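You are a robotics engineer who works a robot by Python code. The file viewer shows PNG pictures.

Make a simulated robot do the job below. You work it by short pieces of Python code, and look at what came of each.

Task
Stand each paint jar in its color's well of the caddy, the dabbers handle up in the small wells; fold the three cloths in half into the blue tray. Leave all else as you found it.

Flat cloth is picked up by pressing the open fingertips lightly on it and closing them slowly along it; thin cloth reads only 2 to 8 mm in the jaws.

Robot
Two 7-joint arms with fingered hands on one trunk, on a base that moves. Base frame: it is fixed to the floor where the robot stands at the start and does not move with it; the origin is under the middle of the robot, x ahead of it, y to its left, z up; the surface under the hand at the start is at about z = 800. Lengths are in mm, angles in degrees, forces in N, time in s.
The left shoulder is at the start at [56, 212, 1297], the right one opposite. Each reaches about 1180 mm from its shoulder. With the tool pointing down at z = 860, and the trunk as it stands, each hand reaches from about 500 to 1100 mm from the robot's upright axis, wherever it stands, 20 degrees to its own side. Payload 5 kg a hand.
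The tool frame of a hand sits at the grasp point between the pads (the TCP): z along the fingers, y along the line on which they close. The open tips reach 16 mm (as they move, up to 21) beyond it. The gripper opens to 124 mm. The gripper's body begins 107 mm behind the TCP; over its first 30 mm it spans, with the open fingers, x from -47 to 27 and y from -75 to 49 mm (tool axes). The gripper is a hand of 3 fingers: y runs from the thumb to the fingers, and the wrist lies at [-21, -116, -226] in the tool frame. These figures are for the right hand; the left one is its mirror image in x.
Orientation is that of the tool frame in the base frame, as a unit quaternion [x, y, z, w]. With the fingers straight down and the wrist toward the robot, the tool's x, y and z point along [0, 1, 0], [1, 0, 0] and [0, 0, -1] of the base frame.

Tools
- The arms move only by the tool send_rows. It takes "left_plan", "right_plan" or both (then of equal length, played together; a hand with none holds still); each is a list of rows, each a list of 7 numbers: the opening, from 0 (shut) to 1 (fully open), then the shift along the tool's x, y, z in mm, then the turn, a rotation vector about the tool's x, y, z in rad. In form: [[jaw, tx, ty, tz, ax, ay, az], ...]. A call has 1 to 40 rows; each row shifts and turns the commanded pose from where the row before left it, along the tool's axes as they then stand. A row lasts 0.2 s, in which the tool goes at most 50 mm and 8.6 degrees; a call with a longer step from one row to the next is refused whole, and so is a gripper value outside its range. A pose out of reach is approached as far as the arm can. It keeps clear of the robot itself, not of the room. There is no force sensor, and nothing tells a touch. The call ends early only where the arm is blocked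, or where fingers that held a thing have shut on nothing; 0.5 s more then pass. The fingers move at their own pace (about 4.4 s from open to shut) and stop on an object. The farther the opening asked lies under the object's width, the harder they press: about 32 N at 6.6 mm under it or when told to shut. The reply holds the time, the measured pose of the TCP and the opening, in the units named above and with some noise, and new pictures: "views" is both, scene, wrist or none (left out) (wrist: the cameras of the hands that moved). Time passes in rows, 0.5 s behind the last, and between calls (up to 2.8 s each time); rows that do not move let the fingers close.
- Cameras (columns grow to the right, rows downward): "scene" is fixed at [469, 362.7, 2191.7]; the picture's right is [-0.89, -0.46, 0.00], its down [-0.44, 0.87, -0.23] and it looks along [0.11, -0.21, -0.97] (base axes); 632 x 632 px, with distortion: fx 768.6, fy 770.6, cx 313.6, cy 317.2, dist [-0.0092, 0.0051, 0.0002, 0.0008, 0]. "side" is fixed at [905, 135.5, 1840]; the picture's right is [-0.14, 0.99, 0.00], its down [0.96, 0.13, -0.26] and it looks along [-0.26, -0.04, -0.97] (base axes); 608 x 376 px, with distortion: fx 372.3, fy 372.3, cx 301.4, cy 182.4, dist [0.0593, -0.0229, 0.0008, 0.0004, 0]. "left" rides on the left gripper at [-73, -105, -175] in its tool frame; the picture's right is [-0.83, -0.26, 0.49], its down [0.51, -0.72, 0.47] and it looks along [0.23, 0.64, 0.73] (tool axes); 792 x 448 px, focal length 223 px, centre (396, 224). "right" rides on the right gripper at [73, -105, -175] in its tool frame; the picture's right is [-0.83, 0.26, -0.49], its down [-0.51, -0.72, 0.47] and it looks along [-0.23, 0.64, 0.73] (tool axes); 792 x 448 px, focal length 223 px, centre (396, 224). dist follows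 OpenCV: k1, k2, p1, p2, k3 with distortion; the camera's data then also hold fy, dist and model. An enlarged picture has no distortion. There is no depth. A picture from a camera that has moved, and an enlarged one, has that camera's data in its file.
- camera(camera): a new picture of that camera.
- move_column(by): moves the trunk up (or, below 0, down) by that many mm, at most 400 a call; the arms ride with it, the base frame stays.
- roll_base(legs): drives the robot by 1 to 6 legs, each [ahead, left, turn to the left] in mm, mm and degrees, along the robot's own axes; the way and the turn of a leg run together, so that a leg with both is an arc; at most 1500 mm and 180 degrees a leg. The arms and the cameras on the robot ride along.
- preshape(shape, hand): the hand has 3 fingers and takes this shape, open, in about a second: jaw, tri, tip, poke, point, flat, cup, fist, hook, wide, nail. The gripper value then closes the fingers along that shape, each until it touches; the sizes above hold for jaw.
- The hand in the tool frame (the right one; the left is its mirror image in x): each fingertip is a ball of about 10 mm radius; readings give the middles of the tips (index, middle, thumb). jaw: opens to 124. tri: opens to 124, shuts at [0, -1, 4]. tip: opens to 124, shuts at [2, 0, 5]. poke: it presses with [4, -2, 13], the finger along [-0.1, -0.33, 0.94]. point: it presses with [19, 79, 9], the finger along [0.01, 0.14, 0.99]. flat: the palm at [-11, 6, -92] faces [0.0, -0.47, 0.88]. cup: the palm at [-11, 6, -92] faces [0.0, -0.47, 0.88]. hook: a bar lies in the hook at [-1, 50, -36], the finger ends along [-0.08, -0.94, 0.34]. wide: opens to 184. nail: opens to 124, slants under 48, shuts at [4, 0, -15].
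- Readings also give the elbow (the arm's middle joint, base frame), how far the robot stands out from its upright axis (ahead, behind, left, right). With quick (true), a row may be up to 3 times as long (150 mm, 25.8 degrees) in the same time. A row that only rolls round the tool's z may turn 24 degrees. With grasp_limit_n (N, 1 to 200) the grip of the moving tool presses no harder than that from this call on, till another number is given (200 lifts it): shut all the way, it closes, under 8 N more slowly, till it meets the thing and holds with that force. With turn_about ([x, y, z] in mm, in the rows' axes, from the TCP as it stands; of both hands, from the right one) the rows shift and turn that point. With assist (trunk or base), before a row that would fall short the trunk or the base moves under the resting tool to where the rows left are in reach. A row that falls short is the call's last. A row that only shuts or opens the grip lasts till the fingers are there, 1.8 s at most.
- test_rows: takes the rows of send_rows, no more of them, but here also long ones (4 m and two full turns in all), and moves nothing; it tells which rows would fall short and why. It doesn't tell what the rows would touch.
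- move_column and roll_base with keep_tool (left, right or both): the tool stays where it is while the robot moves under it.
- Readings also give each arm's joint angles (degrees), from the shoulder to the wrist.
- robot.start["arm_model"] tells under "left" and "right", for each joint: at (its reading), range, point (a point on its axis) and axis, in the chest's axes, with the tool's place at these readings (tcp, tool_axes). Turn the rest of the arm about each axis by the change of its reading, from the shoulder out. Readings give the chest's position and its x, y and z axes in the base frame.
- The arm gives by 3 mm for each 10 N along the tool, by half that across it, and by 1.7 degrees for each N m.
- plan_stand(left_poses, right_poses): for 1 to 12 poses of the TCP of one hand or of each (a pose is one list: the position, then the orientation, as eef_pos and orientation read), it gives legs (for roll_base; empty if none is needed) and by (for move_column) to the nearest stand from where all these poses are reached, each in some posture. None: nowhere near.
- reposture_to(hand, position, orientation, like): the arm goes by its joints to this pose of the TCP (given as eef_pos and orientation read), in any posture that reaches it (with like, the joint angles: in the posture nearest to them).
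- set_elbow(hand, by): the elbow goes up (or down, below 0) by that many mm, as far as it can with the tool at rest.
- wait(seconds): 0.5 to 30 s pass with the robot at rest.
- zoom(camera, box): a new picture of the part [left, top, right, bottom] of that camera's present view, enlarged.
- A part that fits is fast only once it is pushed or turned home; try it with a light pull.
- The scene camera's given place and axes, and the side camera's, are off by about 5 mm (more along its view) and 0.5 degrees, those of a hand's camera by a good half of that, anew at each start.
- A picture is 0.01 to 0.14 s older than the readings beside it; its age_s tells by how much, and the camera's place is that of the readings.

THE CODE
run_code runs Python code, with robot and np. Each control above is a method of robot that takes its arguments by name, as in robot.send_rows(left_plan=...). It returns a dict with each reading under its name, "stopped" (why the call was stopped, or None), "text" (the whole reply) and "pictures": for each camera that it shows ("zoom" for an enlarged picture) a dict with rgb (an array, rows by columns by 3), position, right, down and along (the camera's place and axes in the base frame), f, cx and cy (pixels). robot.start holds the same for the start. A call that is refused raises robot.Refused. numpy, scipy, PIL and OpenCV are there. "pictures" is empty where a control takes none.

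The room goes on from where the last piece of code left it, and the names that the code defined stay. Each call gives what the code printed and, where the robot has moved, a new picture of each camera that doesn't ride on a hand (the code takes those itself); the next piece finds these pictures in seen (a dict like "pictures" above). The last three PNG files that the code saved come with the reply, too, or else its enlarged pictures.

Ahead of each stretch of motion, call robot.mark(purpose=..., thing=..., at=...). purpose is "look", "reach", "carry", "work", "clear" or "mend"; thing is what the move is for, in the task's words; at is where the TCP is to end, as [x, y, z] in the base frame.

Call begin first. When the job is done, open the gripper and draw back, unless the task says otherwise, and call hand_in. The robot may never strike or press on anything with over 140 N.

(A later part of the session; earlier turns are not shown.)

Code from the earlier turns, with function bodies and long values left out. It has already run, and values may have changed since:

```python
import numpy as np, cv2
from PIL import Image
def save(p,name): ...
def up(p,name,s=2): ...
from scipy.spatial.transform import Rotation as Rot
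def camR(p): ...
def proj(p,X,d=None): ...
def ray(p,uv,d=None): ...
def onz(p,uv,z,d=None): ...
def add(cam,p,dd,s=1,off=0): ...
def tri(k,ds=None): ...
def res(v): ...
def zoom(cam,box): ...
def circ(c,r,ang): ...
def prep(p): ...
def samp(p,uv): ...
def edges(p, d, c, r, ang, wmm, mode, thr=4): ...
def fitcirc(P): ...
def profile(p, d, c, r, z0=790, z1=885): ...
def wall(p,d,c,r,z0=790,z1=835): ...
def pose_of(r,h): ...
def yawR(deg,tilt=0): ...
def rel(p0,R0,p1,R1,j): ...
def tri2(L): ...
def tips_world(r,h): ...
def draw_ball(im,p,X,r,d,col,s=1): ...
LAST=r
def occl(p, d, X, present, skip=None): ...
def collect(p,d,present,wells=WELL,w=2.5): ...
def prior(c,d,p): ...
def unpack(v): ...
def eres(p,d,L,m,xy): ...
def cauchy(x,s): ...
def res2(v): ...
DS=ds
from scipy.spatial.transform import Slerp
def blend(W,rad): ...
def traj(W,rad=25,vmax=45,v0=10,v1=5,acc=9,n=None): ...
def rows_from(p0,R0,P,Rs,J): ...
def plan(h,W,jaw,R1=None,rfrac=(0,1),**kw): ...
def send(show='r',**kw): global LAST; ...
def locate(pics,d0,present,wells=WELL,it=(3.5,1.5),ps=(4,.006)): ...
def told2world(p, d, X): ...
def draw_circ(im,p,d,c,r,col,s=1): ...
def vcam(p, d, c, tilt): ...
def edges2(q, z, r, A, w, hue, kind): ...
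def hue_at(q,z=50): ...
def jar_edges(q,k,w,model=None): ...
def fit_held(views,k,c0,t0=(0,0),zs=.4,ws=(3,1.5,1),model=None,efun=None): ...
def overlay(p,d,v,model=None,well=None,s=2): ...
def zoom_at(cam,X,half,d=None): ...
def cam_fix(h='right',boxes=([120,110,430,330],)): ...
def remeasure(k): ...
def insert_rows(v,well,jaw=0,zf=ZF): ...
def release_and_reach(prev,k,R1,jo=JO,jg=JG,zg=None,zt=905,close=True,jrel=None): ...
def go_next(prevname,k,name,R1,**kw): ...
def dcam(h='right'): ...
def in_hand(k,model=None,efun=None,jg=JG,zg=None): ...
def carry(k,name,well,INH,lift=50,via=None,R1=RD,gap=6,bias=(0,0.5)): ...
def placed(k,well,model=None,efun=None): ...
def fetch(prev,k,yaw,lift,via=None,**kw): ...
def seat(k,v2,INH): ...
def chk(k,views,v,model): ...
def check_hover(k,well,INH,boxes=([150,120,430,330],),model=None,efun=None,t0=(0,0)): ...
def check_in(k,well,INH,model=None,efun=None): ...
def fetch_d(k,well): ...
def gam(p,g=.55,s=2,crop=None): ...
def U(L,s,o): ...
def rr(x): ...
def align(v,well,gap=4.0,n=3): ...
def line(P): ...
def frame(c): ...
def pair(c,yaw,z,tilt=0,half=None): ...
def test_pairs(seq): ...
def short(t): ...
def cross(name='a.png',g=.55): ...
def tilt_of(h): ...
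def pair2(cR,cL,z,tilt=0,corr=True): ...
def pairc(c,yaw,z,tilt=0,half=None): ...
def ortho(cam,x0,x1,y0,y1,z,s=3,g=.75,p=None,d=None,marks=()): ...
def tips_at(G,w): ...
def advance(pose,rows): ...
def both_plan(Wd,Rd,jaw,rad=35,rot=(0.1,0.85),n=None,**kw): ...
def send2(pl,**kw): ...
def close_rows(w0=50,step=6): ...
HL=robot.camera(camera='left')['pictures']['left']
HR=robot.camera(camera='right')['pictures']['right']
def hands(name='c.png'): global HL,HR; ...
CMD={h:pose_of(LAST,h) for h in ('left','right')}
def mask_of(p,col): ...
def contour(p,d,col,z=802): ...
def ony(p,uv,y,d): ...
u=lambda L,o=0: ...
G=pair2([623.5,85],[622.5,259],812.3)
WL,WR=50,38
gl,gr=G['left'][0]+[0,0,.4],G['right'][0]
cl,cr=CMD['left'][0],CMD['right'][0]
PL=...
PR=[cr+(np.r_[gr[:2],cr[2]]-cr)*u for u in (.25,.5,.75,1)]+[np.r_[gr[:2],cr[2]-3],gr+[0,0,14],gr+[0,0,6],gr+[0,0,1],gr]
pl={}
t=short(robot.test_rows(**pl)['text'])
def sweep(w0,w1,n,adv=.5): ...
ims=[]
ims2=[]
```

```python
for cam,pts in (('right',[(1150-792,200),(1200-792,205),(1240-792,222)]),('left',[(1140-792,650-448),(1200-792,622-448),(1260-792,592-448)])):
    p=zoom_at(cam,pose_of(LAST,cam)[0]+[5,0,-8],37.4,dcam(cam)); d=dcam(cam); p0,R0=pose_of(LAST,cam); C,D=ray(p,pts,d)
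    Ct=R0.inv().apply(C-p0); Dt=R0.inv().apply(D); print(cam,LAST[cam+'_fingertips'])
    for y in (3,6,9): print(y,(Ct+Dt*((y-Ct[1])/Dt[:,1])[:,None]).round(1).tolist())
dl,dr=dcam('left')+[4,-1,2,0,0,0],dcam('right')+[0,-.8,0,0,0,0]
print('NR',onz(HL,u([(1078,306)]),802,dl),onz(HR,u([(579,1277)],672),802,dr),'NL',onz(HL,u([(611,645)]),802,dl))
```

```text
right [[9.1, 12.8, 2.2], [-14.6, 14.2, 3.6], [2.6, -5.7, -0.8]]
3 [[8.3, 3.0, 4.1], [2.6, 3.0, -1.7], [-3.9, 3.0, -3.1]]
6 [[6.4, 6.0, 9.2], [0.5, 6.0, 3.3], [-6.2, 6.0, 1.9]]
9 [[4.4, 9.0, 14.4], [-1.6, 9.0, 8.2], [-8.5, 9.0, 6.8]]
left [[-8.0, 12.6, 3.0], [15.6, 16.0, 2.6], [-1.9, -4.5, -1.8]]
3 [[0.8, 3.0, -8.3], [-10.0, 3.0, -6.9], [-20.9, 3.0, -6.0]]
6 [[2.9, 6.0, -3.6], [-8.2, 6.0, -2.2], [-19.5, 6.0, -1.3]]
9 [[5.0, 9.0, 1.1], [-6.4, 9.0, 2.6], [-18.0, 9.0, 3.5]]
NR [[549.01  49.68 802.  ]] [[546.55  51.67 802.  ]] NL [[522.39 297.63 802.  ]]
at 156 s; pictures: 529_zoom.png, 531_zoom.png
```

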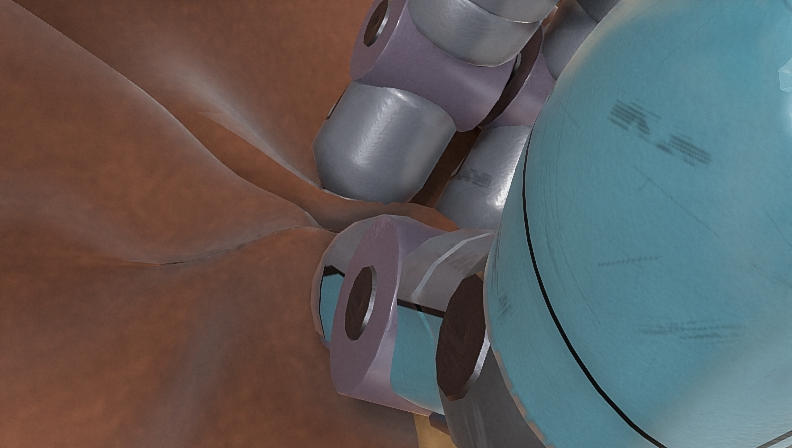

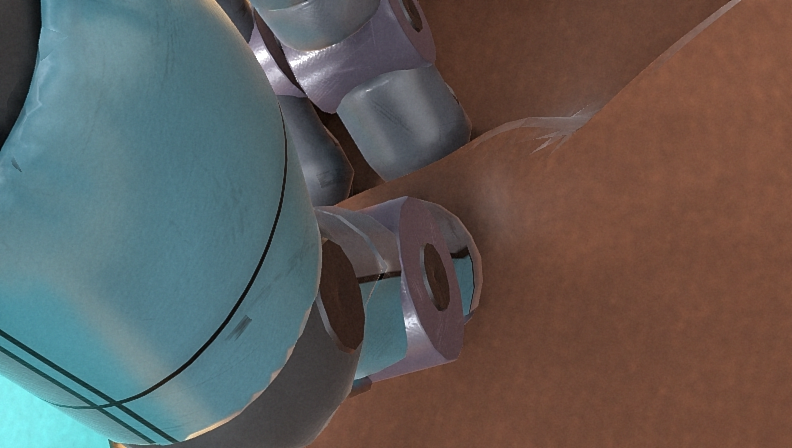

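```python
r=send2(dict(left_plan=[[0,0,1.5,1.5,0,0,0],[0,0,0,0,0,0,0],[0,0,0,0,0,0,0]],right_plan=[[0,0,1.5,1.5,0,0,0],[0,0,0,0,0,0,0],[0,0,0,0,0,0,0]]),grasp_limit_n=10)
def pinchview(name='a.png'):
    ims=[gam(zoom_at(cam,pose_of(LAST,oth)[0]+[3,0,-8],45,dcam(cam)),.55,1) for cam,oth in (('left','right'),('right','left'))]
    ims2=[gam(zoom_at(cam,pose_of(LAST,cam)[0]+[3,0,-8],37.4,dcam(cam)),.55,1) for cam in ('right','left')]
    Image.fromarray(np.hstack([np.vstack(ims),np.vstack(ims2)])).save(name)
pinchview()
```

```text
left t 157.4 [628.7, 259.6, 810.8] [0.742, 0.67, 0.005, 0.006] w 10.4 [[-7.6, 9.9, 2.3], [16.2, 13.5, 3.5], [-1.2, -9.0, 2.3]] elb [275.9, 661.9, 972.0] stopped: None
right t 157.4 [633.2, 86.5, 817.5] [0.667, 0.745, 0.006, 0.006] w 9.5 [[9.1, 10.5, 4.8], [-14.9, 10.9, 3.2], [1.5, -9.0, 1.3]] elb [407.9, -346.9, 1197.2] stopped: None
   left measured - commanded [-0.77 -0.26  3.32] turn [ 0.01 -0.04  0.17]
   right measured - commanded [-0.27  0.56  4.37] turn [-0.07 -0.05  0.01]
at 157 s; pictures: scene, side, a.png
```

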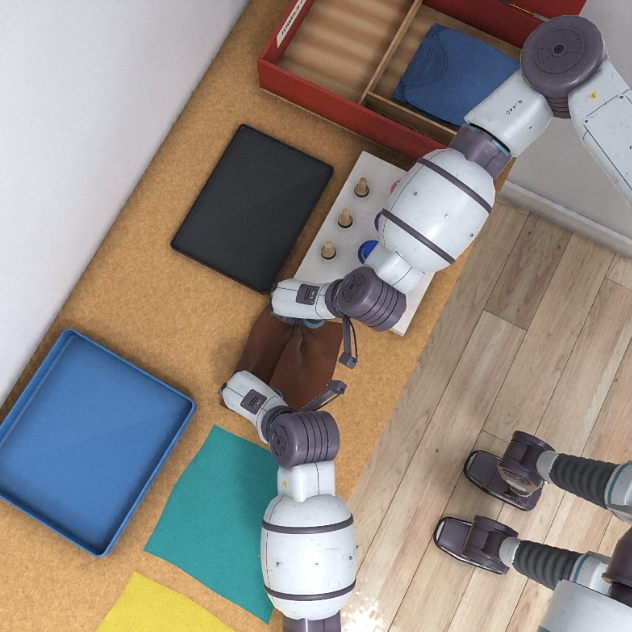

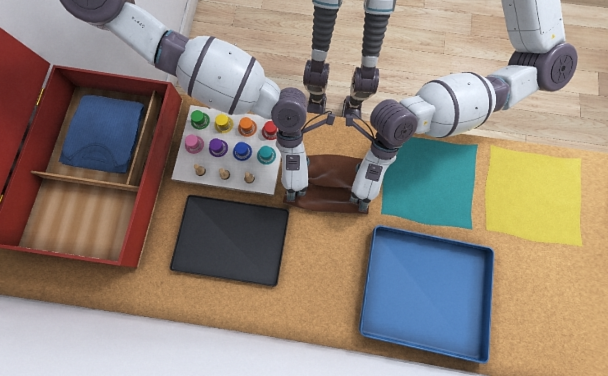

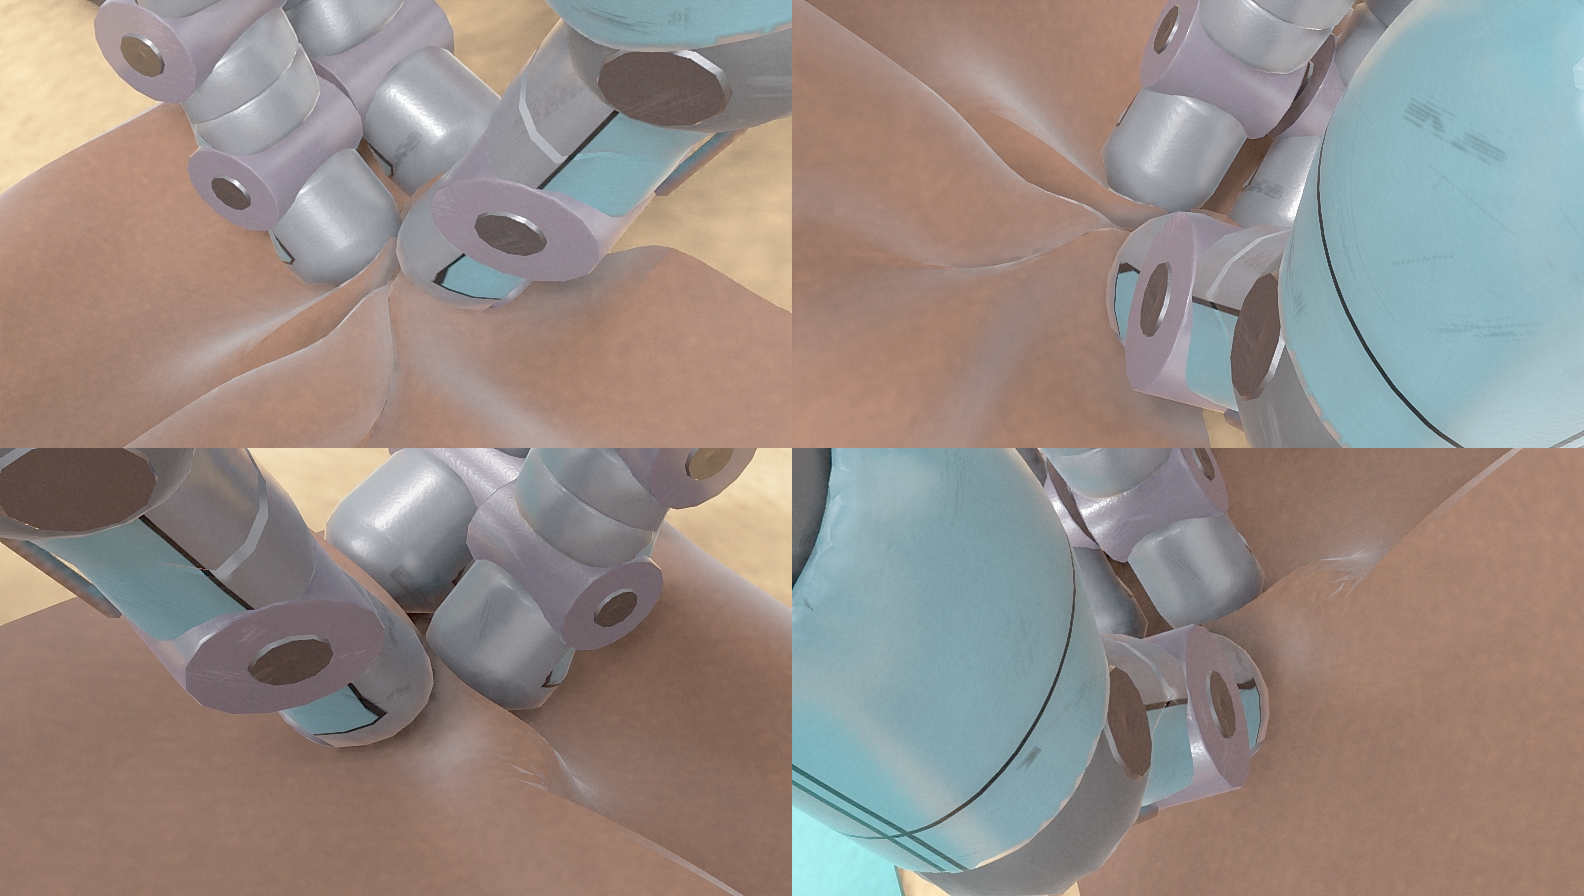

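```python
up_=[[0,0,0,-2,0,0,0],[0,0,0,-2,0,0,0],[0,0,0,0,0,0,0],[0,0,0,-4,0,0,0],[0,0,0,-6,0,0,0],[0,0,0,-8,0,0,0],[0,0,0,-8,0,0,0]]
r=send2(dict(left_plan=up_,right_plan=up_))
pinchview(); hands()
```

```text
left t 159.3 [629.3, 259.8, 838.0] [0.741, 0.671, 0.005, 0.005] w 6.9 [[-8.0, 9.2, 4.0], [16.4, 9.8, 2.8], [-0.5, -8.3, 2.0]] elb [283.8, 663.0, 978.0] stopped: None
right t 159.3 [633.4, 86.2, 843.1] [0.667, 0.745, 0.004, 0.006] w 4.9 [[8.3, 10.5, 3.6], [-15.4, 9.3, 3.5], [-0.3, -8.5, 2.2]] elb [409.0, -351.0, 1213.9] stopped: None
   left measured - commanded [ 0.3  -0.11  0.52] turn [0.09 0.04 0.01]
   right measured - commanded [ 0.4   0.31 -0.03] turn [ 0.1  -0.21  0.  ]
at 160 s; pictures: scene, side, a.png, c.png
```

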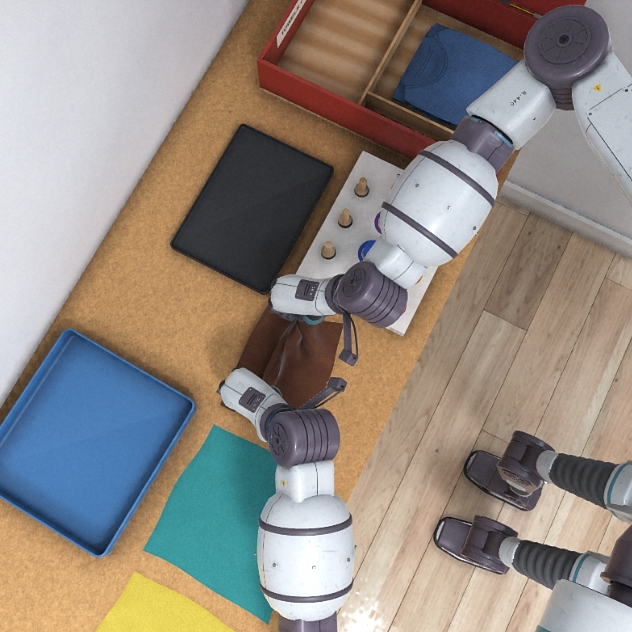

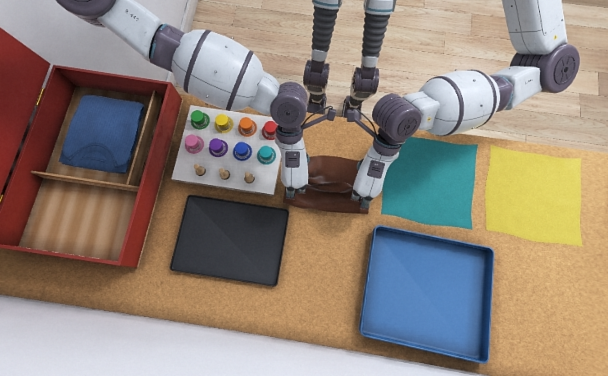

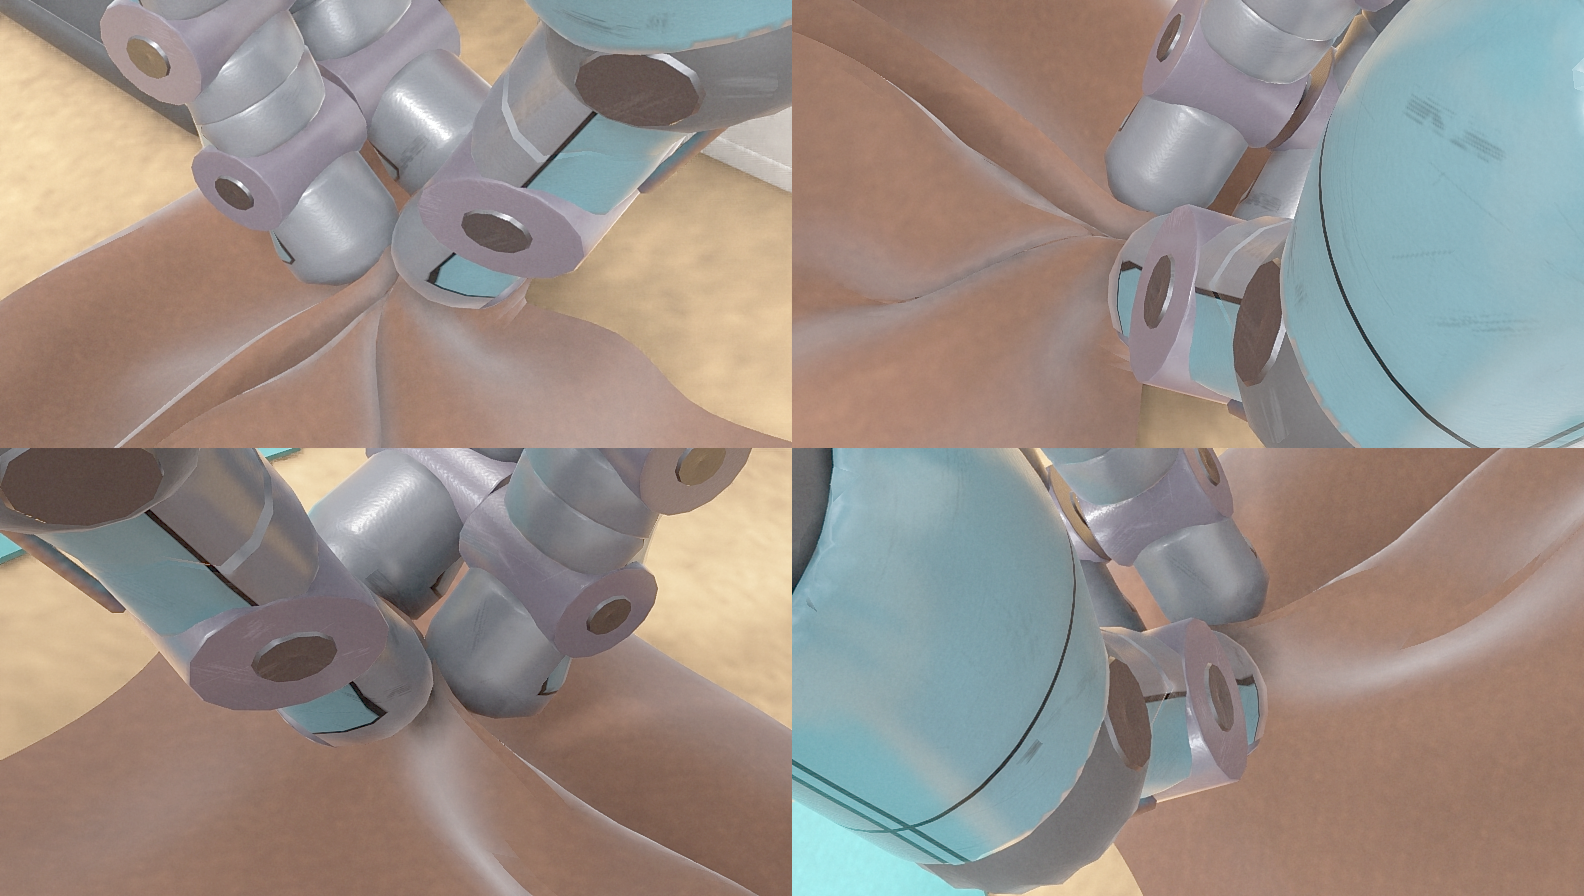

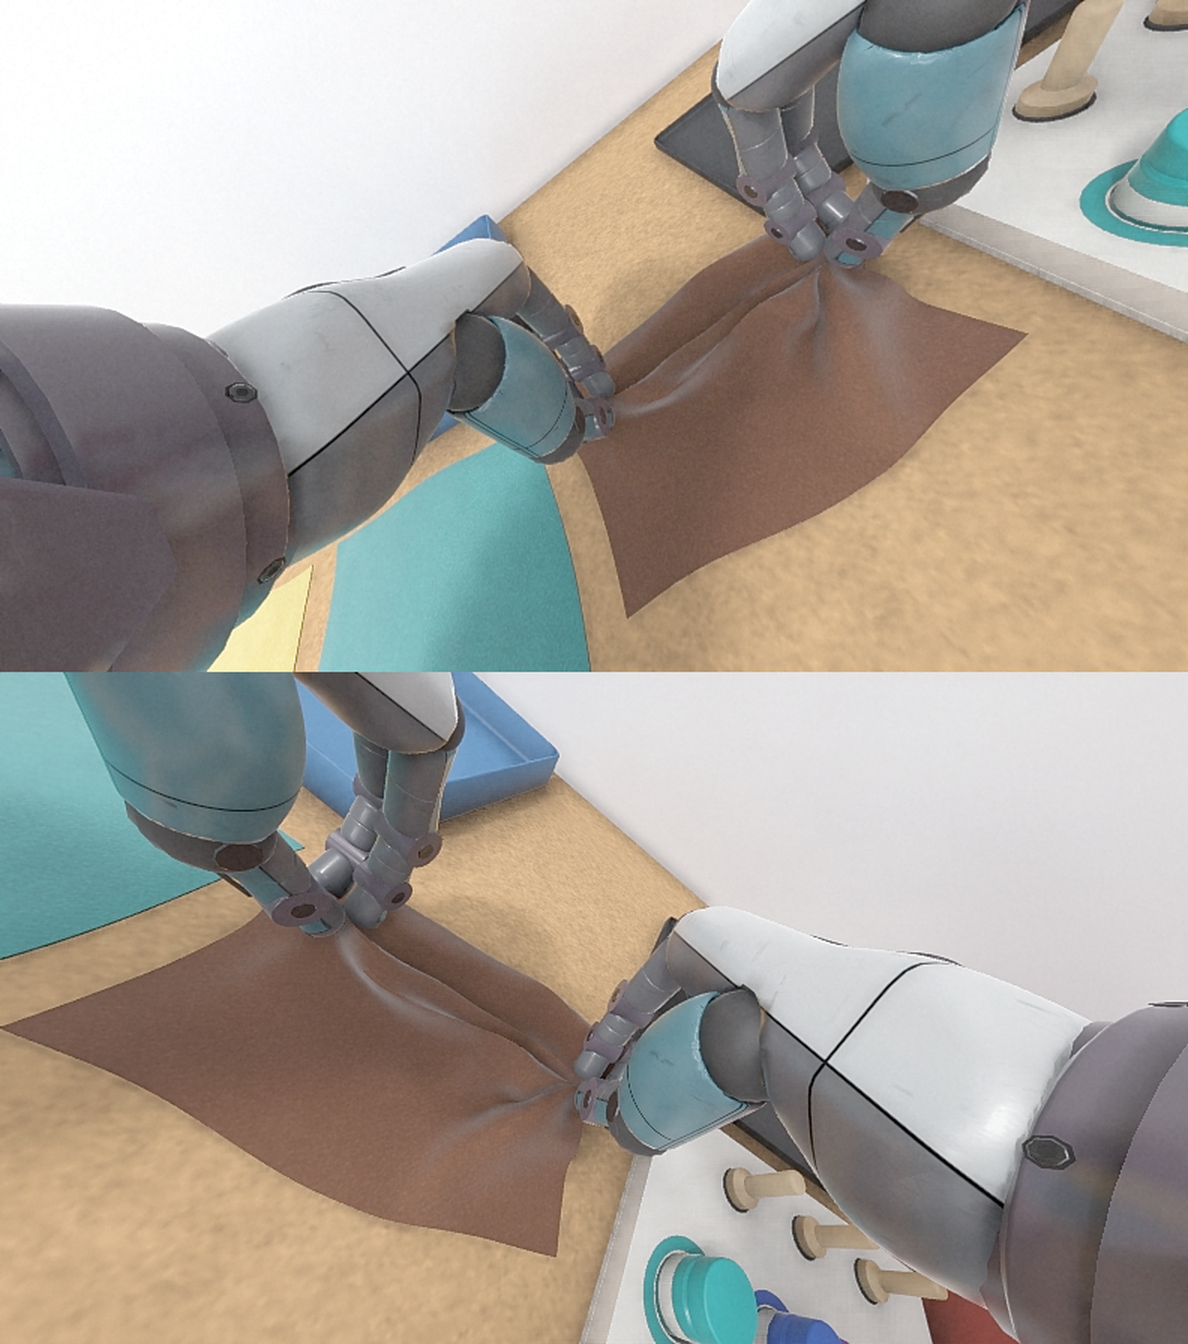

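```python
robot.mark(purpose='carry',thing='brown cloth',at=[636.,84.,962.])
pl=both_plan({'left':[CMD['left'][0]+[2,3,120]],'right':[CMD['right'][0]+[2,-2,120]]},{h:CMD[h][1] for h in CMD},0,v0=6,v1=5,acc=3,vmax=18)
r=send2(pl)
hands(); up(zoom('side',[270,135,385,225]),'b.png'); Image.fromarray(gam(zoom('scene',[215,280,375,440]),.7,2)).save('a.png')
```

```text
left t 161.9 [631.1, 263.0, 957.5] [0.741, 0.672, 0.005, 0.005] w 6.9 [[-8.0, 9.2, 4.0], [16.4, 9.8, 2.8], [-0.4, -7.2, 1.8]] elb [328.9, 663.0, 1017.1] stopped: None
right t 161.9 [635.0, 83.9, 962.9] [0.667, 0.745, 0.004, 0.007] w 3.6 [[7.6, 10.5, 3.7], [-15.8, 8.7, 3.4], [-0.3, -8.5, 2.2]] elb [403.0, -366.9, 1277.9] stopped: None
   left measured - commanded [0.1  0.09 0.02] turn [ 0.09  0.04 -0.08]
   right measured - commanded [-0.    0.01 -0.23] turn [ 0.02 -0.29  0.  ]
at 163 s; pictures: scene, side, c.png, b.png, a.png
```

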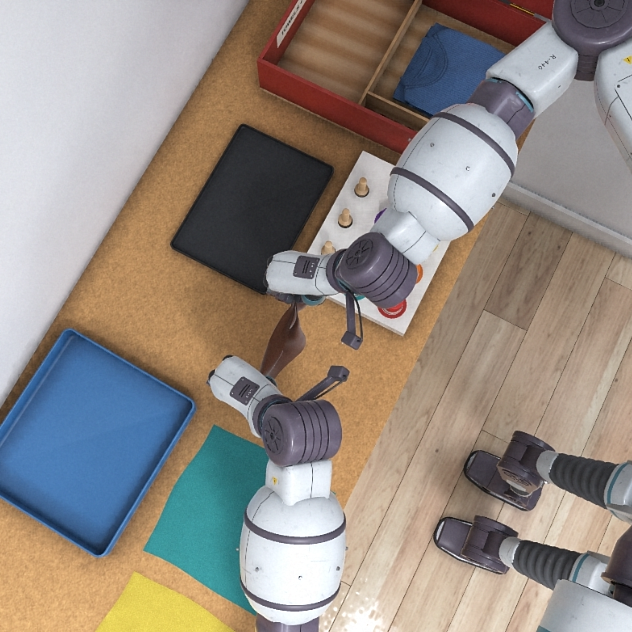

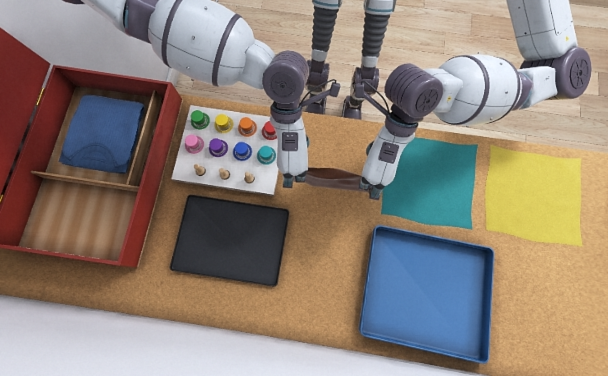

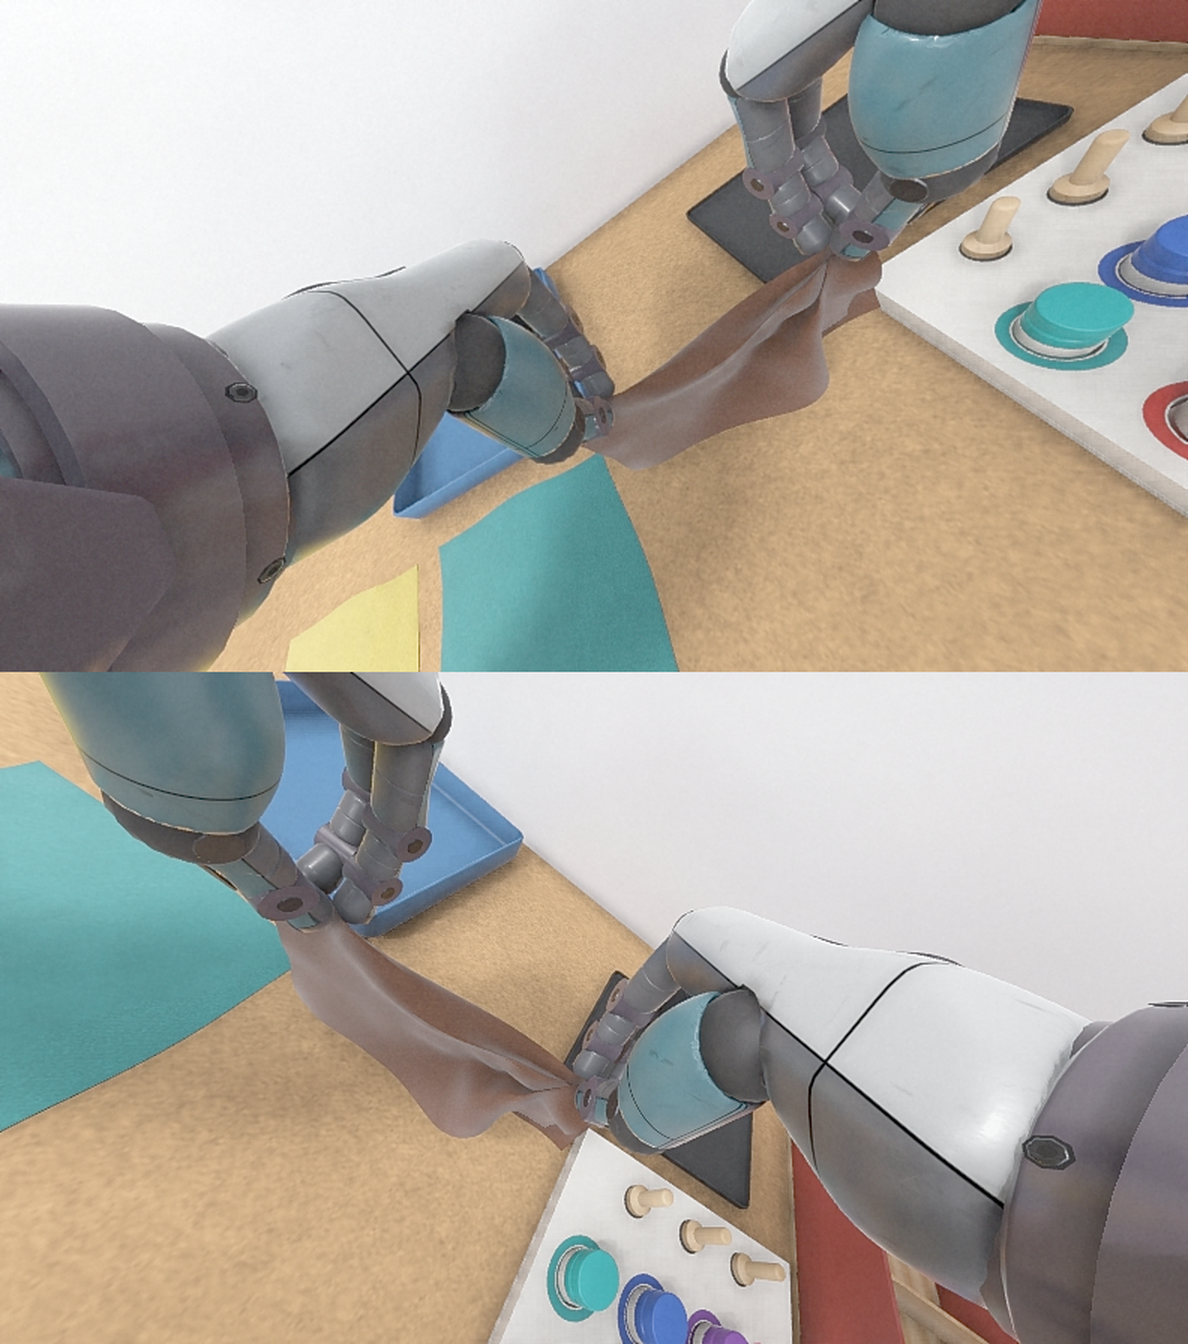

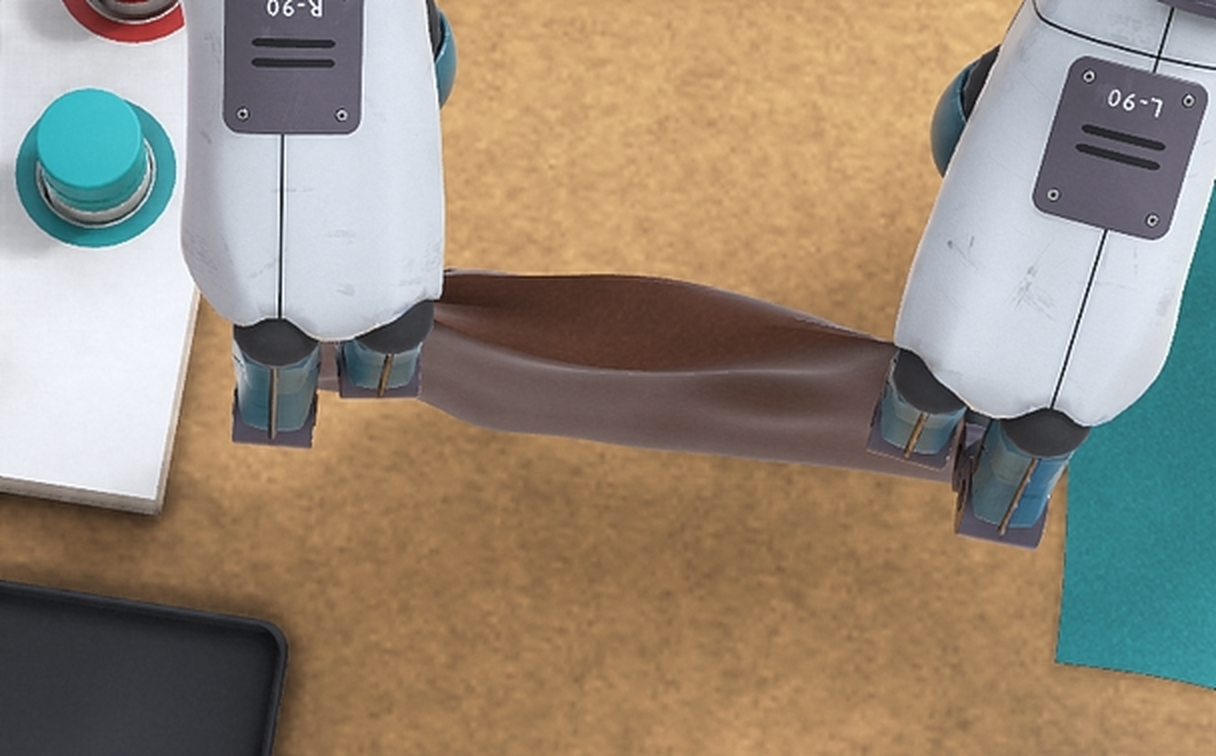

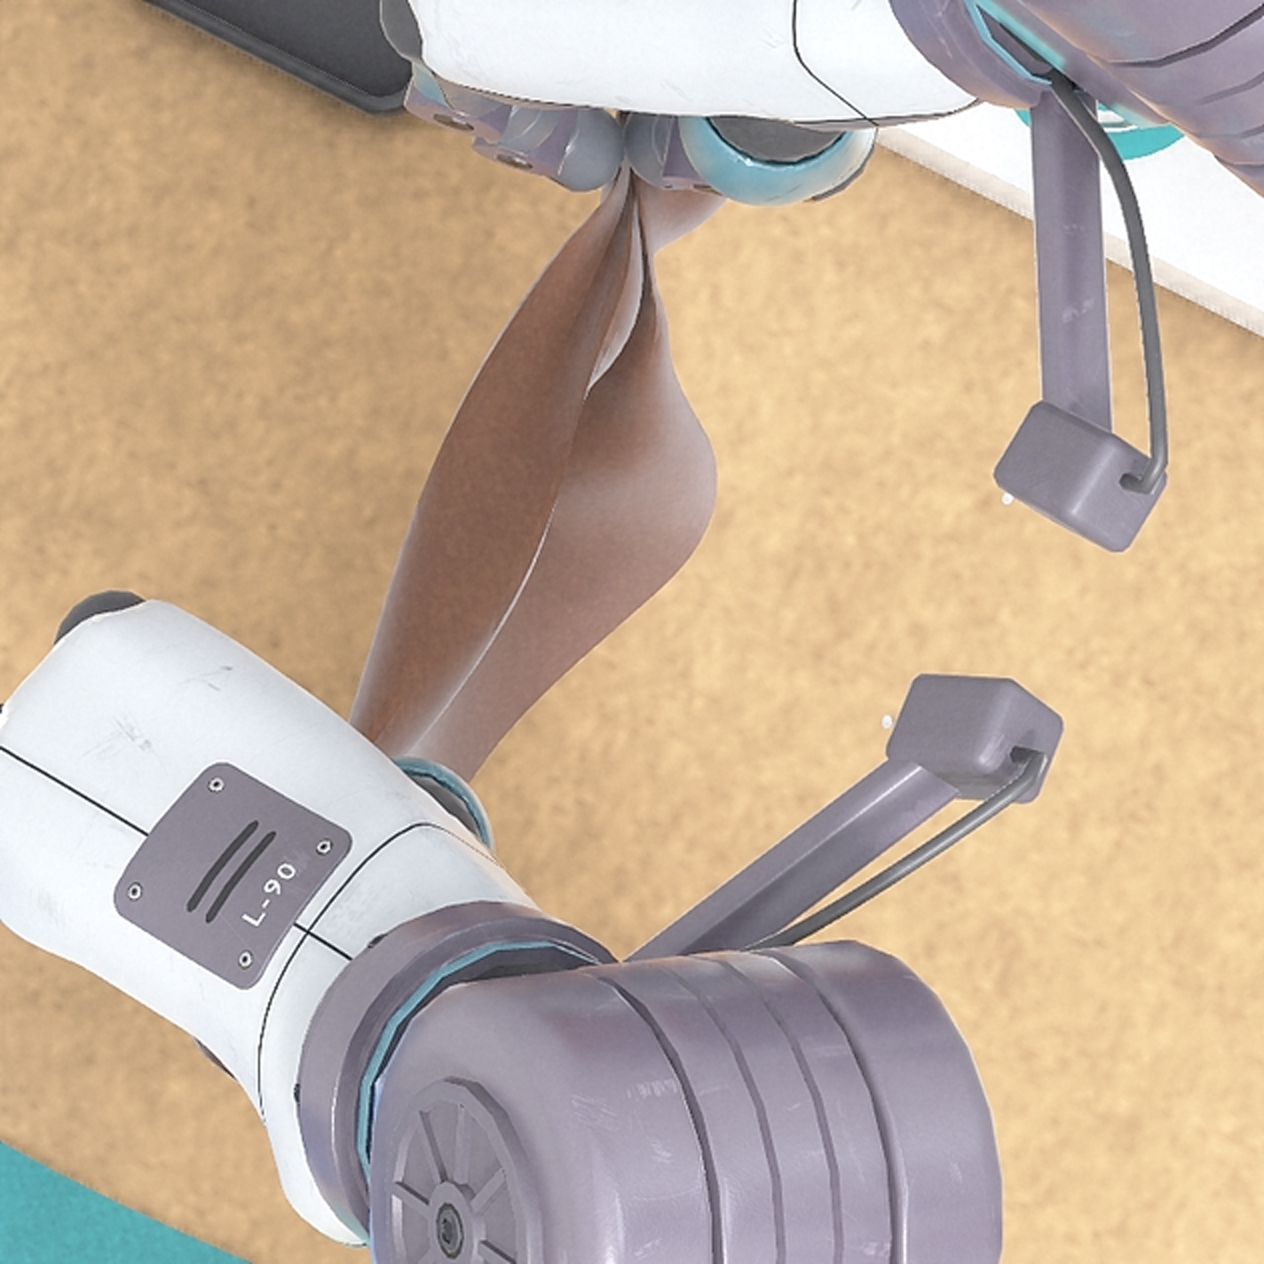

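```python
zl=zoom('left',[380,150,620,320]); zr=zoom('right',[170,150,430,330])
Image.fromarray(gam(zl,.55,2)).save('a.png'); Image.fromarray(gam(zr,.55,2)).save('b.png')
```

```text
at 163 s; pictures: a.png, b.png
```

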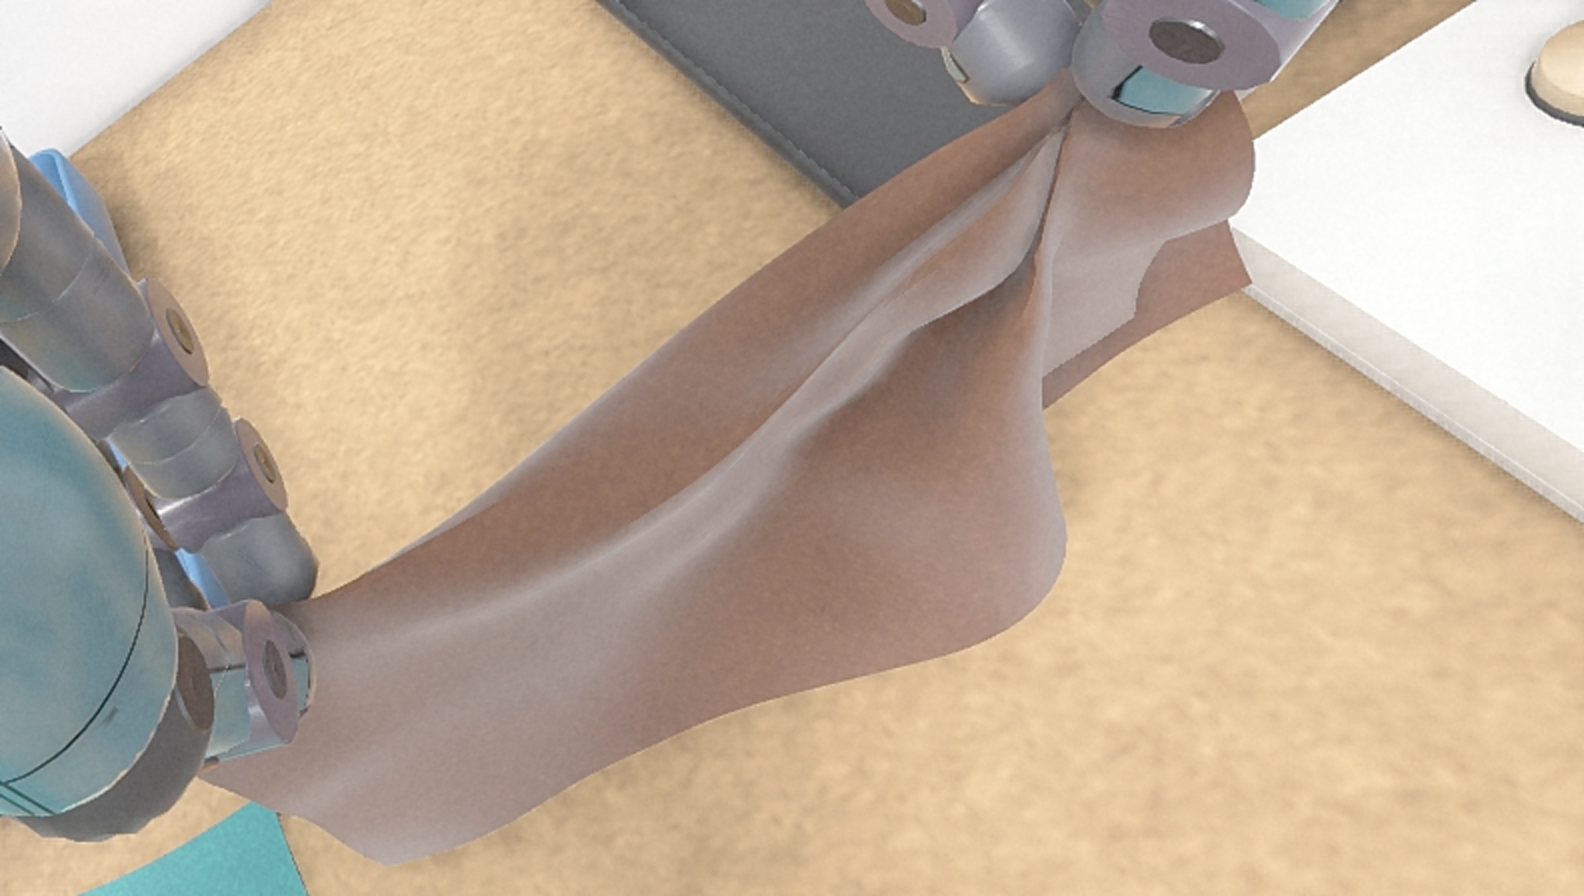

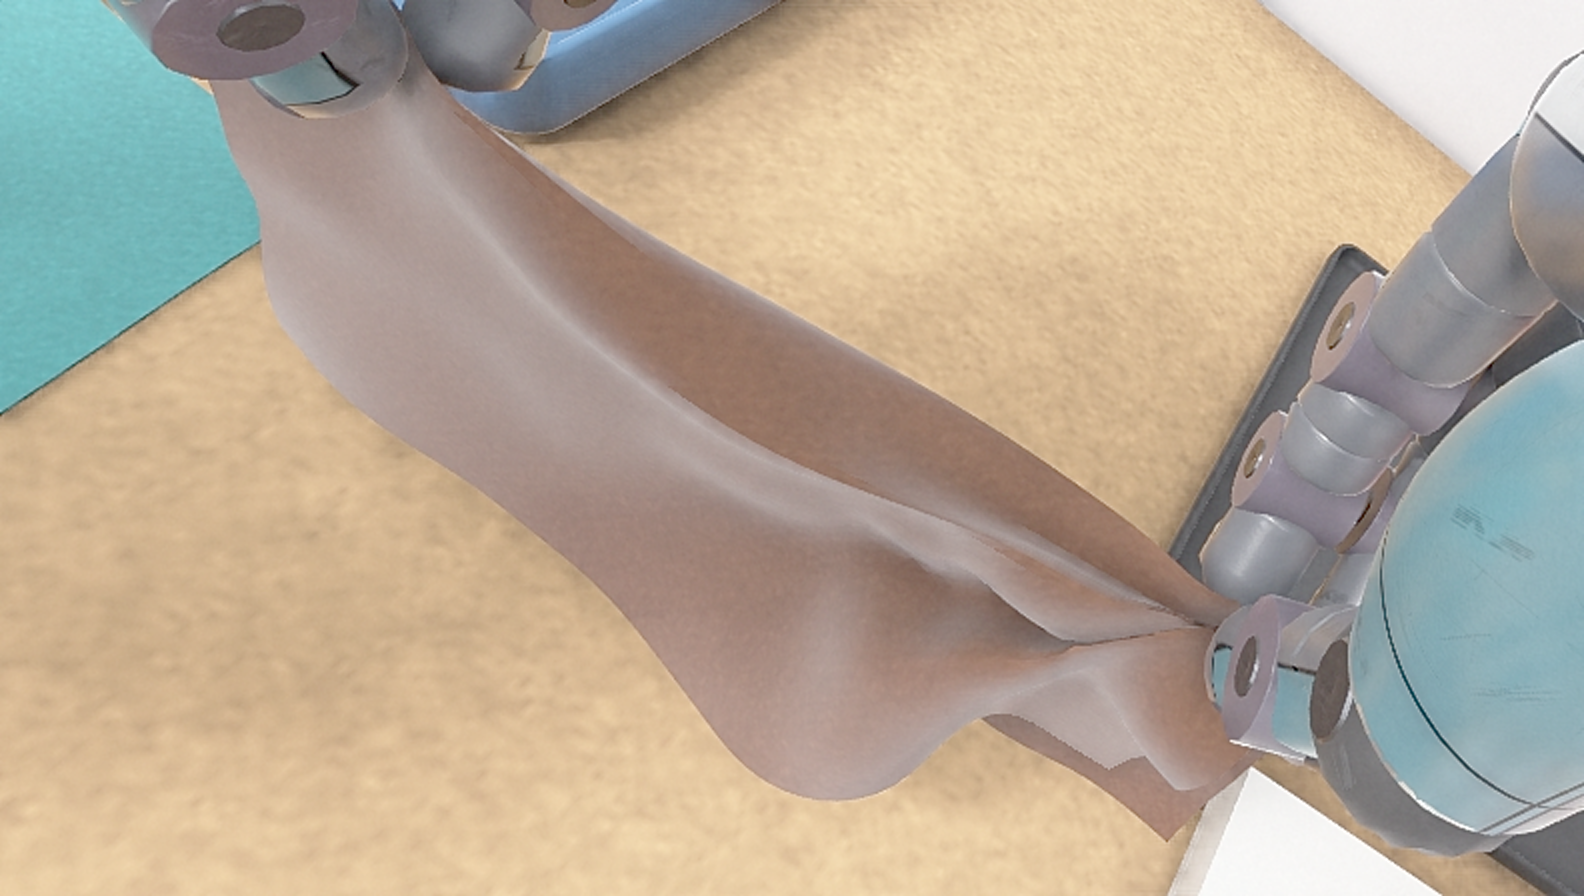

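```python
dl,dr=dcam('left')+[1.5,0,0,0,0,0],dcam('right')+[0,-.8,0,0,0,0]
for n,a,b in (('far layer right corner',(1252,283),(1168,841)),('near layer right corner',(1135,318),(1110,768)),('near layer left corner?',(388,864),(280,320)),('bulge',(1040,610),(840,800))):
    print(n,*tri2([(zl,dl,np.array(a)/2),(zr,dr,np.array(b)/2)]))
pd=zoom('side',[270,135,385,225]); 
def onx(p,uv,x,d):
    C,D=ray(p,uv,d); t=(x-C[0])/D[:,0]; return C+D*t[:,None]
for x in (628,635,642): print(x,onx(pd,np.array([(490,428),(700,454),(940,477)])/2,x,DS['D']).round(0).tolist())
```

```text
far layer right corner [628.13  51.54 860.28] 0.7078016423821705
near layer right corner [633.18  74.58 865.68] 0.49527217674473034
near layer left corner? [625.03 285.88 844.45] 0.6385764188232221
bulge [606.45 121.49 819.7 ] 0.5650750776064064
628 [[628.0, 129.0, 800.0], [628.0, 200.0, 804.0], [628.0, 279.0, 818.0]]
635 [[635.0, 129.0, 826.0], [635.0, 199.0, 831.0], [635.0, 276.0, 844.0]]
642 [[642.0, 129.0, 853.0], [642.0, 197.0, 857.0], [642.0, 272.0, 870.0]]
at 163 s; pictures: 562_zoom.png
```

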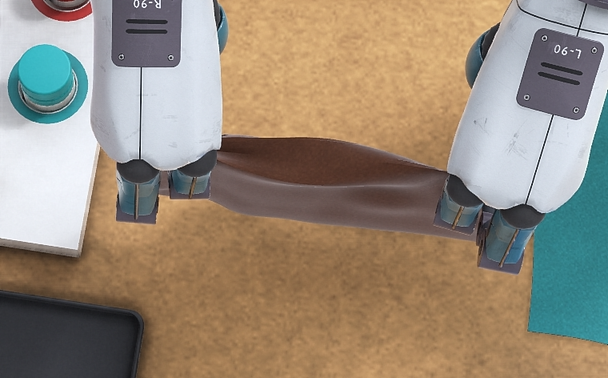

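```python
robot.mark(purpose='carry',thing='brown cloth',at=[635.,368.,1002.])
pl=both_plan({'left':[CMD['left'][0]+[0,1,42]],'right':[CMD['right'][0]+[0,-1,42]]},{h:CMD[h][1] for h in CMD},0,v0=8,v1=6,acc=4,vmax=18)
r=send2(pl)
r=robot.roll_base(legs=[[0,284,0]]); LAST=r; print(r['text'])
CMD={h:pose_of(LAST,h) for h in CMD}
hands()
```

```text
left t 164.2 [631.7, 263.4, 999.0] [0.741, 0.672, 0.005, 0.005] w 6.9 [[-8.0, 9.2, 4.0], [16.4, 9.8, 2.8], [-0.4, -7.2, 1.8]] elb [345.8, 658.0, 1030.1] stopped: None
right t 164.2 [635.8, 82.8, 1004.9] [0.667, 0.745, 0.004, 0.007] w 3.6 [[7.6, 10.5, 3.7], [-15.8, 8.7, 3.4], [-0.3, -8.5, 2.2]] elb [399.1, -371.1, 1298.0] stopped: None
   left measured - commanded [ 0.7  -0.51 -0.48] turn [ 0.09  0.04 -0.08]
   right measured - commanded [ 0.8  -0.09 -0.23] turn [ 0.02 -0.29  0.  ]
t: 167.4
left_eef_pos: [631.3, 545.8, 999.1]
left_orientation: [0.741, 0.672, 0.005, 0.005]
left_width: 6.9
left_shape: jaw
left_fingertips: [[-8.0, 9.2, 4.0], [16.4, 9.8, 2.8], [-0.4, -7.2, 1.8]]
left_joint angles: [65.2, 37.6, -46.9, 127.1, 32.0, -97.5, 53.4]
left_elbow: [346.2, 941.0, 1029.9]
right_eef_pos: [635.9, 364.8, 1004.9]
right_orientation: [0.667, 0.745, 0.004, 0.006]
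right_width: 3.6
right_shape: jaw
right_fingertips: [[7.6, 10.5, 3.7], [-15.8, 8.7, 3.4], [-0.3, -8.5, 2.2]]
right_joint angles: [112.5, 48.4, -101.0, 126.7, -133.3, 72.7, -99.0]
right_elbow: [399.1, -88.0, 1298.0]
trunk travel left (down, up): [-487.0, 77.0]
robot x, y, heading: [0.8, 458.0, -0.1]
stands out: [700.0, 260.0, 570.0, 630.0]
chest position: [36.6, 456.7, 1305.6]
chest axes: [[0.931, 0.0004, -0.365], [-0.0002, 1.0, 0.0006], [0.365, -0.0005, 0.931]]
at 167 s; pictures: scene, side, c.png
```

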